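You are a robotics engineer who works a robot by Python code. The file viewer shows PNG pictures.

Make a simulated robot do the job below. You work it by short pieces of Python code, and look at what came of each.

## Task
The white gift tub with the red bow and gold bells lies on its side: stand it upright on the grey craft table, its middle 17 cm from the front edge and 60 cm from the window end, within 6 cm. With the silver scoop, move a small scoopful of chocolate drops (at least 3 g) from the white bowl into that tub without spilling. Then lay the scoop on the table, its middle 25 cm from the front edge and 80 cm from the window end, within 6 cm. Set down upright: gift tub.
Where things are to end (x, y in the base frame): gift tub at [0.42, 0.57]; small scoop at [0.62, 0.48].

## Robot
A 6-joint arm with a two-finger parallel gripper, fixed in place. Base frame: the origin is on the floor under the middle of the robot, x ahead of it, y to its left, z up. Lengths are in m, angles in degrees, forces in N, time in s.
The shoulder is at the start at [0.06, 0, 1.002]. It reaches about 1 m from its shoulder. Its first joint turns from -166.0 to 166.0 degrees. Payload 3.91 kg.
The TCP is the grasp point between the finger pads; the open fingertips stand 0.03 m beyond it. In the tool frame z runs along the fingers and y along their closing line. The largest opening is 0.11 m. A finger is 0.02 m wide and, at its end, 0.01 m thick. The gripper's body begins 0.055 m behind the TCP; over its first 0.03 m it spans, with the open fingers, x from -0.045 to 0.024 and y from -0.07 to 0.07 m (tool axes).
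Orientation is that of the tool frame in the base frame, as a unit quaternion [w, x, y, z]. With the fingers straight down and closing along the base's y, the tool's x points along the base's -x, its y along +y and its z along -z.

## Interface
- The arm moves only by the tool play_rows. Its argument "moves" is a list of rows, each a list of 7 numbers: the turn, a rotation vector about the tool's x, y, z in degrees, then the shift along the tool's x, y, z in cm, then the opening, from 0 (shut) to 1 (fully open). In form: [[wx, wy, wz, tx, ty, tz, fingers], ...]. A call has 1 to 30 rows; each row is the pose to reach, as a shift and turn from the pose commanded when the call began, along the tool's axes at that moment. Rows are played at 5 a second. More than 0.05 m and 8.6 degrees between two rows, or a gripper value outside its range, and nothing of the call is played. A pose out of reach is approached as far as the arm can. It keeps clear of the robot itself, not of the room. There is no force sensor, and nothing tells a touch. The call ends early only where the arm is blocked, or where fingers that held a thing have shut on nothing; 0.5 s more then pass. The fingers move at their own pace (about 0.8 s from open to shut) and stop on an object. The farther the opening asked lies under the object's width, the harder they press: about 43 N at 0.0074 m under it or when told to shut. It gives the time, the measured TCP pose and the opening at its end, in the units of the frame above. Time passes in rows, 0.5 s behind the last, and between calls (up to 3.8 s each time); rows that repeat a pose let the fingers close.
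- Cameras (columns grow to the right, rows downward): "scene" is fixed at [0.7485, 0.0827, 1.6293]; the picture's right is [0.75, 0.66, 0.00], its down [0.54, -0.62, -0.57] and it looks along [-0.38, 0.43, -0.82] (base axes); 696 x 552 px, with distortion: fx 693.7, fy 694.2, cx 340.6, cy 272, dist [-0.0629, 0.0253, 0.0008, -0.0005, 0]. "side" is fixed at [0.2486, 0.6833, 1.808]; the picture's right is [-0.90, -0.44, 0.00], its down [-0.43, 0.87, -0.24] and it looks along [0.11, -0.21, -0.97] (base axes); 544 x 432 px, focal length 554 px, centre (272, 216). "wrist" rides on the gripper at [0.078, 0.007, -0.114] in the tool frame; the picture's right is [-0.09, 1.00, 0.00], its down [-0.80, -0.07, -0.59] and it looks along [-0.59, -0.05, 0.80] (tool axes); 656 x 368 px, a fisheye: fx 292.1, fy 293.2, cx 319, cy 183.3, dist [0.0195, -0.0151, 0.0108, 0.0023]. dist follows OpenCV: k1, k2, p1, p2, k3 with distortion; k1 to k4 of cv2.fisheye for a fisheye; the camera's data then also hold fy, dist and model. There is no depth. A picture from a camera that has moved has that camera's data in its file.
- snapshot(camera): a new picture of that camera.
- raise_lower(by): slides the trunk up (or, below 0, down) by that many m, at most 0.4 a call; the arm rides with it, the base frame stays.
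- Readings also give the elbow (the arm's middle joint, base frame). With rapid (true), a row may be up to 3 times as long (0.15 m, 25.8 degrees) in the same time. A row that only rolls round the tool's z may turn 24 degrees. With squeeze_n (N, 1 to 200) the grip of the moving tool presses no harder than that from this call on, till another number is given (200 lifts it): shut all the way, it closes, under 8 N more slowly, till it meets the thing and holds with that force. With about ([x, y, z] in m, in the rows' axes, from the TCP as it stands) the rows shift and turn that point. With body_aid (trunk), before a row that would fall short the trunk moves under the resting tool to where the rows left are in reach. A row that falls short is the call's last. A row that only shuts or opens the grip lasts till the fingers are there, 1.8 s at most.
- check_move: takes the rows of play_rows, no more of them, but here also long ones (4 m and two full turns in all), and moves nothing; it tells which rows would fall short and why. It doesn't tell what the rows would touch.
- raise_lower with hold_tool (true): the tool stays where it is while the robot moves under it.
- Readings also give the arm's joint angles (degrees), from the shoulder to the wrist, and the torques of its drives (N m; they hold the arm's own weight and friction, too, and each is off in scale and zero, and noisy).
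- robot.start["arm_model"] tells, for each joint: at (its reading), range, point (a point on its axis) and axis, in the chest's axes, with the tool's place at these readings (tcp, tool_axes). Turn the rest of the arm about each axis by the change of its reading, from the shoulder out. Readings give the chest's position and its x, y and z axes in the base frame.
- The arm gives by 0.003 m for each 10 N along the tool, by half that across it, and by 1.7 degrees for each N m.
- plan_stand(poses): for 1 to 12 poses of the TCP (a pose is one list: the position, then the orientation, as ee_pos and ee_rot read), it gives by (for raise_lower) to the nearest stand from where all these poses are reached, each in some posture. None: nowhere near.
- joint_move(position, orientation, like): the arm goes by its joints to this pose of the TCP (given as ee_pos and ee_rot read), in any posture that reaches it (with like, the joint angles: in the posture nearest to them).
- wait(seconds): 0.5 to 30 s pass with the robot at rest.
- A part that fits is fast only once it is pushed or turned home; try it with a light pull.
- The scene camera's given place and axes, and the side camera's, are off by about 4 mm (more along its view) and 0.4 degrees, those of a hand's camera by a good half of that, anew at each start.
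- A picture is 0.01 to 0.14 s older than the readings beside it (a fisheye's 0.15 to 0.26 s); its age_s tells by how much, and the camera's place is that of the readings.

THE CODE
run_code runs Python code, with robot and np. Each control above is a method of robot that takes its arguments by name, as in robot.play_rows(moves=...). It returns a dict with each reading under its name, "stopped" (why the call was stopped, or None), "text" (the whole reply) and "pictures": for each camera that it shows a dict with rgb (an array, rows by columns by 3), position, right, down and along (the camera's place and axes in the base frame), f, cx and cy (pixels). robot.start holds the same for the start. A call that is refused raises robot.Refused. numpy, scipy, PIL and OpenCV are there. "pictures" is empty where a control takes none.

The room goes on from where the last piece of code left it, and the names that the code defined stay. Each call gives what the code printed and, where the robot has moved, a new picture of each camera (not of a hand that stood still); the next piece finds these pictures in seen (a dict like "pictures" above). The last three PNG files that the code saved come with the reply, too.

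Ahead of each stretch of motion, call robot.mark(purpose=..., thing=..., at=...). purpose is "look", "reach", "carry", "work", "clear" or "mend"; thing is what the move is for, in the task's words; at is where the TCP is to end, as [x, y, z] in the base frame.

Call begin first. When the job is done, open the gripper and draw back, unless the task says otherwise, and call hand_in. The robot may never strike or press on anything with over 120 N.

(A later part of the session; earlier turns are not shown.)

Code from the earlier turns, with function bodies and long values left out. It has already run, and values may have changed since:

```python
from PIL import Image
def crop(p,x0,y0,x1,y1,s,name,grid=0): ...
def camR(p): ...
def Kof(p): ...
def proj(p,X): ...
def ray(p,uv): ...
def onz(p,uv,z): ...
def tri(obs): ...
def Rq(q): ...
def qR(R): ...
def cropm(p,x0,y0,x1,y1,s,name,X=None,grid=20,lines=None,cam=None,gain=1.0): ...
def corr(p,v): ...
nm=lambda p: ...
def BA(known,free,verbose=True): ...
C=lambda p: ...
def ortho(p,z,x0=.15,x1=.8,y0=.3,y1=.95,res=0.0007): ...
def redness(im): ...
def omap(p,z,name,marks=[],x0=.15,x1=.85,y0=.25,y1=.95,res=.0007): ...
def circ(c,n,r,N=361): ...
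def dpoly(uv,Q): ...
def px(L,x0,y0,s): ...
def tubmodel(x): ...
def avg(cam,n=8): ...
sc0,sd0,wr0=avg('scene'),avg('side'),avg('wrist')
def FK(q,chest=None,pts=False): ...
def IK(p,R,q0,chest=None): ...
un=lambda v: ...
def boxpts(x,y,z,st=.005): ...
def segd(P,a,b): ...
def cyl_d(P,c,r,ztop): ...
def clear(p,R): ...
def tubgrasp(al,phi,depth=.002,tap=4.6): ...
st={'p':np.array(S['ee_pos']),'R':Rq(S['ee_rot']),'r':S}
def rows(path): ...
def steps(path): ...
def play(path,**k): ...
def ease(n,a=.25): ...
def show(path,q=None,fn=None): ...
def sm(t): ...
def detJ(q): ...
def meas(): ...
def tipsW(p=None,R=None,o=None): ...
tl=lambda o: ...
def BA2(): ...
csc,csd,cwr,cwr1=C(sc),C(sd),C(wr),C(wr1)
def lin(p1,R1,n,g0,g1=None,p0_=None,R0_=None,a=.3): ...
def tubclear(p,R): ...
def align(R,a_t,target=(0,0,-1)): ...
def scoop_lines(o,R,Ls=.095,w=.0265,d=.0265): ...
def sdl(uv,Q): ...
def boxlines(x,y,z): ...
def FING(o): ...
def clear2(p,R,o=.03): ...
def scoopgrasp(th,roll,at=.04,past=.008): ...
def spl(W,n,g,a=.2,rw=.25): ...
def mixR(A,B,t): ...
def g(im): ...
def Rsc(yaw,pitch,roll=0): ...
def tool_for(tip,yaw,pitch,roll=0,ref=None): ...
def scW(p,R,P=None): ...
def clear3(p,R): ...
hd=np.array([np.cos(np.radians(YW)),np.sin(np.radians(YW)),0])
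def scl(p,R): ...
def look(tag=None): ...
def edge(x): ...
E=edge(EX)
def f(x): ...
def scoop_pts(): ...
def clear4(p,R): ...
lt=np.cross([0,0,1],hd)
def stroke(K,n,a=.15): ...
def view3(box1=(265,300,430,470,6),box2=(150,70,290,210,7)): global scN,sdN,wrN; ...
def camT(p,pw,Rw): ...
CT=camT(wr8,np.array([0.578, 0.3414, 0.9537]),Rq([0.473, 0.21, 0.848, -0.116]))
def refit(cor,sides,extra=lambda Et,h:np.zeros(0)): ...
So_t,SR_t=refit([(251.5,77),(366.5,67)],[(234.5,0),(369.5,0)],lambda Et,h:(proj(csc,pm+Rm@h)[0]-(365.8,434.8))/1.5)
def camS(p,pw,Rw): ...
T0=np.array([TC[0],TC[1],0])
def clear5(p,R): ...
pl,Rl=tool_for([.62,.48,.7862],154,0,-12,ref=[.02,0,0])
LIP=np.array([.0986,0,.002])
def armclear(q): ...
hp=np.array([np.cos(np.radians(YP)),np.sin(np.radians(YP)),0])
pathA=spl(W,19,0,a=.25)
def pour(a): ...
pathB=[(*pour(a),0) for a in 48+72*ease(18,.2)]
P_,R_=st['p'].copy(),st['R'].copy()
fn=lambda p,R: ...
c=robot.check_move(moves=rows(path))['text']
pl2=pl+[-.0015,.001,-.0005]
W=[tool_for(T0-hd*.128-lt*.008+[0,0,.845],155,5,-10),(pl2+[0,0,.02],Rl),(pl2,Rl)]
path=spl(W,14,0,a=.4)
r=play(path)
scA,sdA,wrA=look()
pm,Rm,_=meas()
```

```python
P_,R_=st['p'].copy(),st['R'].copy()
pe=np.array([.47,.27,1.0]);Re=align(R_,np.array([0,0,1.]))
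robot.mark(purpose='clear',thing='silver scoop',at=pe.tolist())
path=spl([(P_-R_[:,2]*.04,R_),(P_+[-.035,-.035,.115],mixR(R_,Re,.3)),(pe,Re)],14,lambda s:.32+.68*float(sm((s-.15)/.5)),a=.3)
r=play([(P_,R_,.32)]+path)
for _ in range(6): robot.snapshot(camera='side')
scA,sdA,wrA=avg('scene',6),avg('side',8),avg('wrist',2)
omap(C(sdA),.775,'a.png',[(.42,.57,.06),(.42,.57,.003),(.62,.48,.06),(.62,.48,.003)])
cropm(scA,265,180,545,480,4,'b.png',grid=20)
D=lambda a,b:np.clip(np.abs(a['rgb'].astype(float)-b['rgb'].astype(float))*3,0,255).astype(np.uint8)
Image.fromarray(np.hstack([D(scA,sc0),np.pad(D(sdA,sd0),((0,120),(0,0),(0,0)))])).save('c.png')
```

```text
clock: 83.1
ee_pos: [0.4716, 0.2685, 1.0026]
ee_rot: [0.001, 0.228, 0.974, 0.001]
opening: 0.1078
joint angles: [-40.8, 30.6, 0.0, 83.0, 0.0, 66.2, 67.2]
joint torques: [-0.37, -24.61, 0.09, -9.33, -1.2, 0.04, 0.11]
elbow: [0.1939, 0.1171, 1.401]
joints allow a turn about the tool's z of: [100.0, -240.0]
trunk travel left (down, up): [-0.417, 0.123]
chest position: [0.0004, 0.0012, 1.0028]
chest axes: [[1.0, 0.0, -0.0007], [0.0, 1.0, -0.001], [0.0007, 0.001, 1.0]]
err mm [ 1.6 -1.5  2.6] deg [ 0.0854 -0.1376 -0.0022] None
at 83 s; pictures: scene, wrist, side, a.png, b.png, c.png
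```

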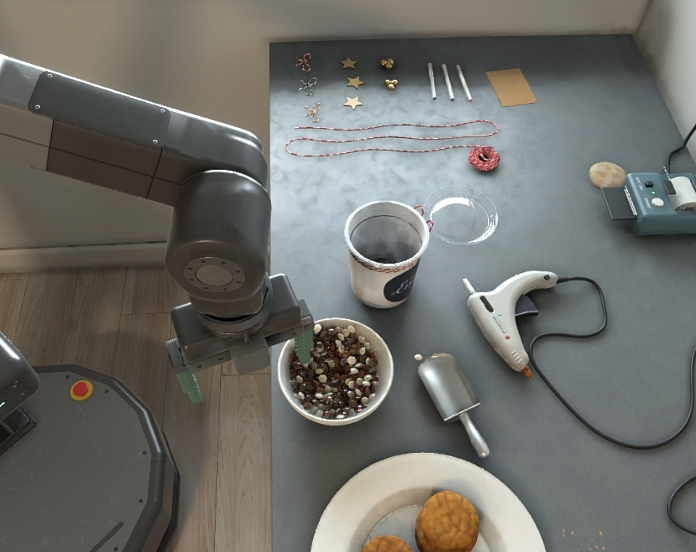

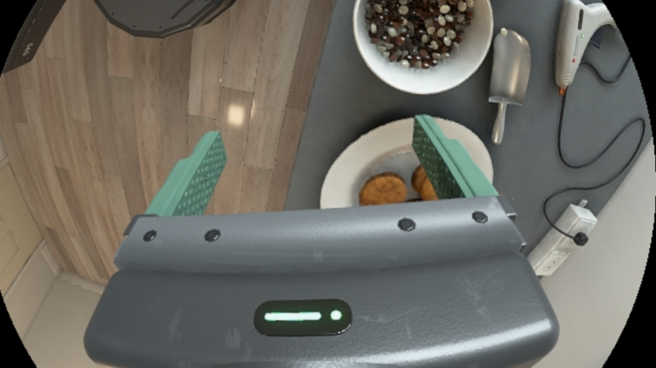

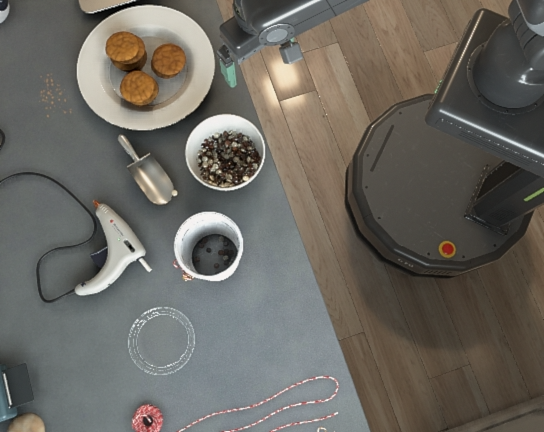

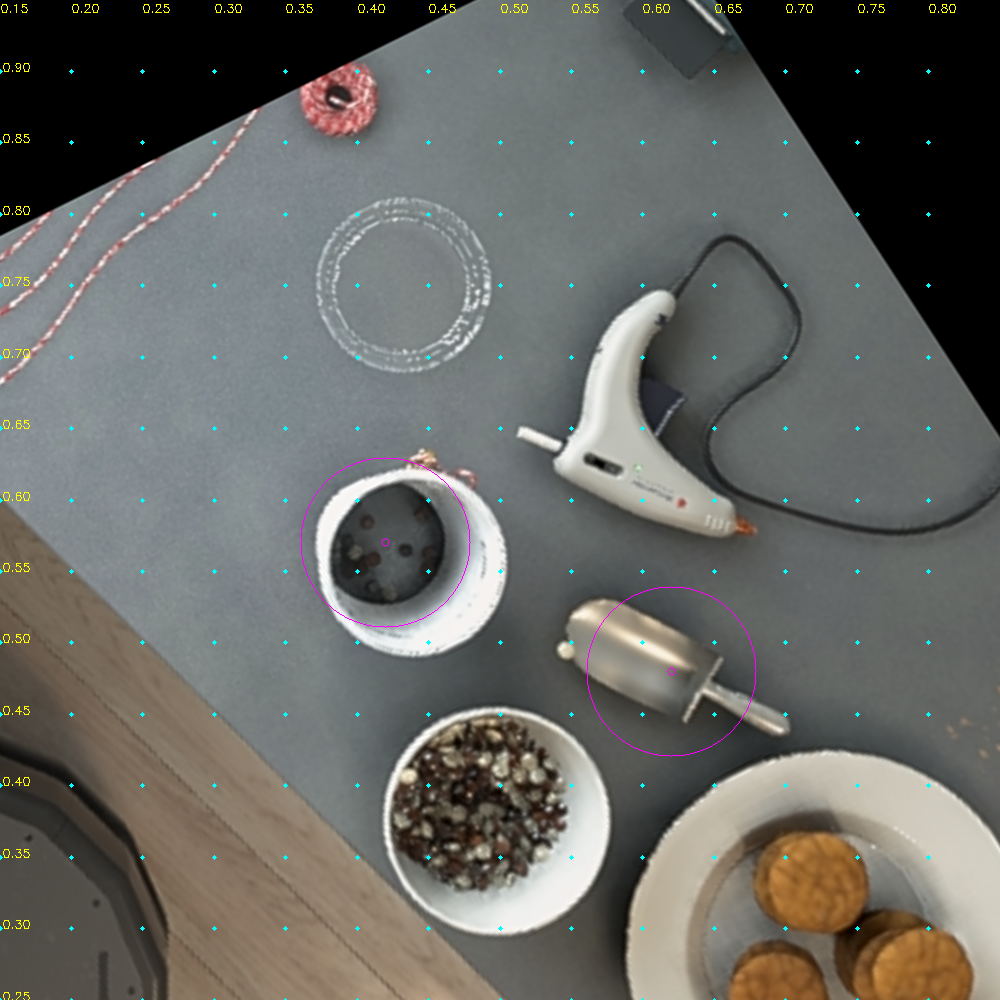

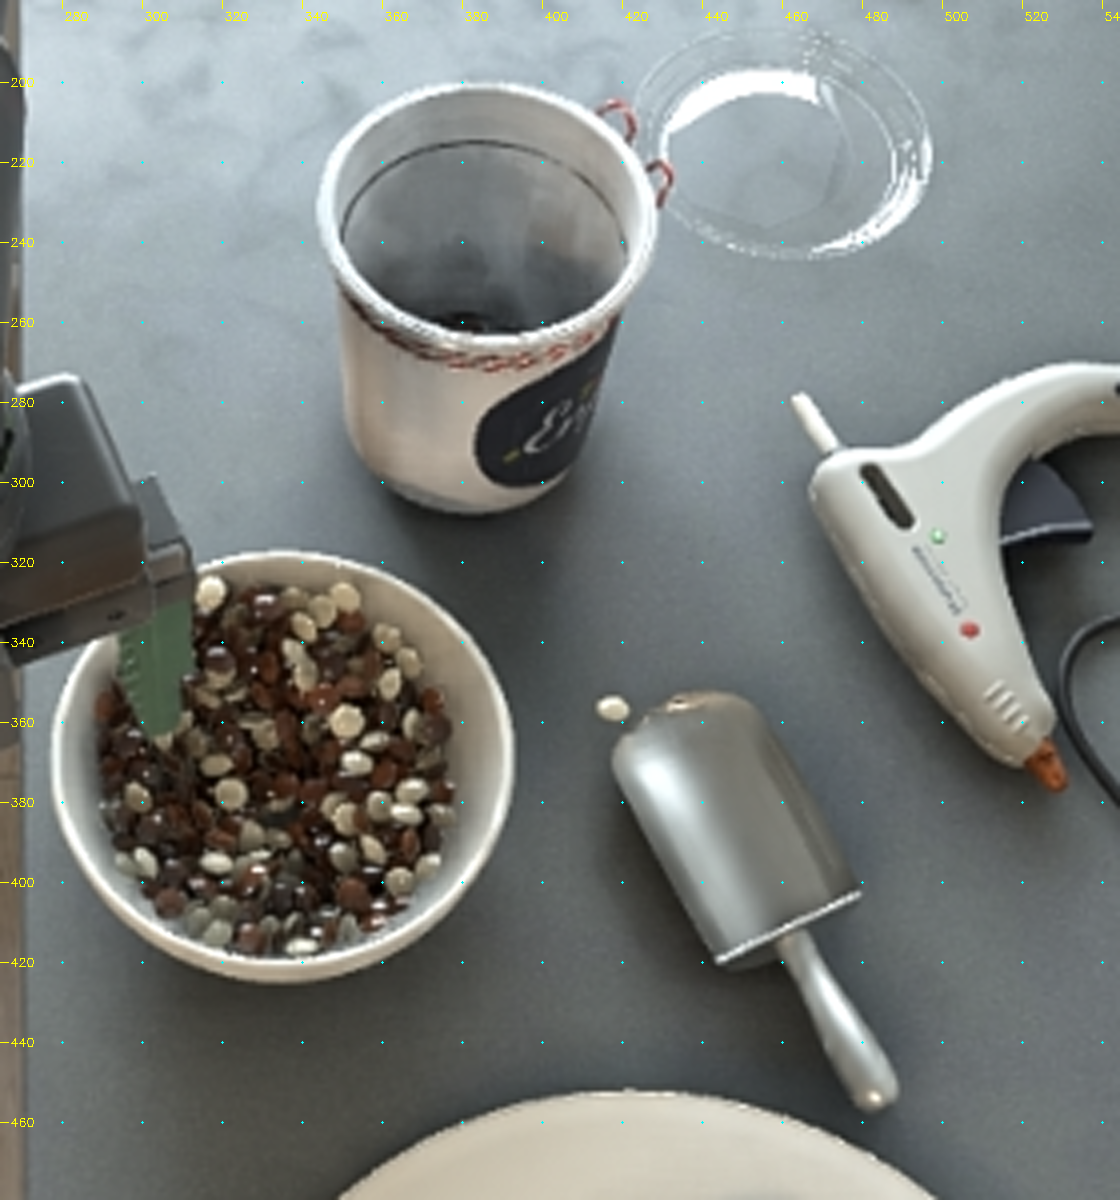

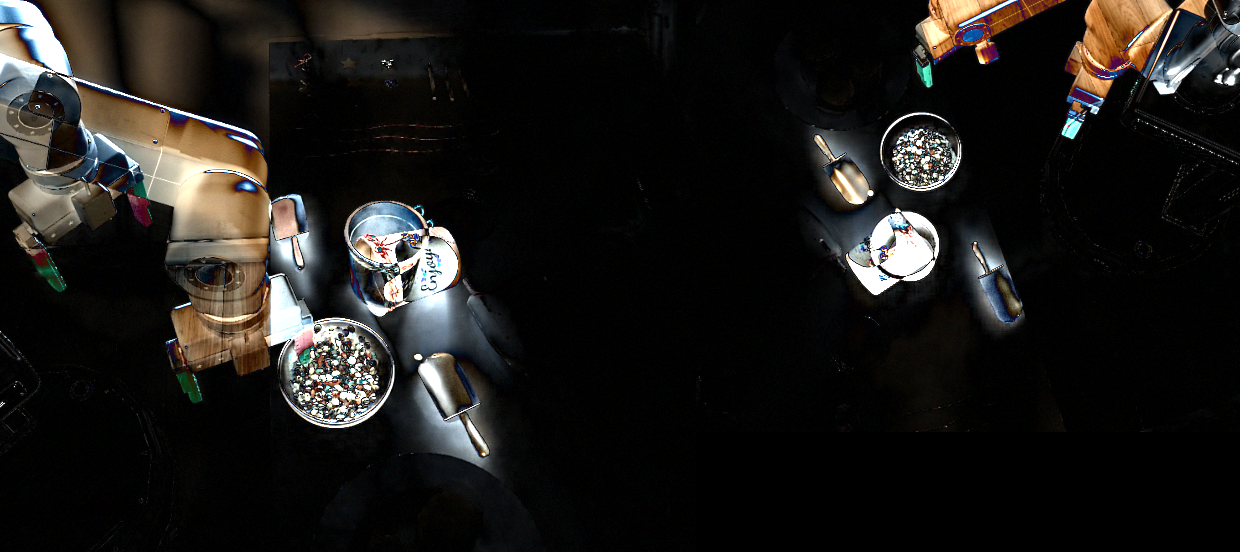

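Request:
hand_in()

```text
Handed in.
```

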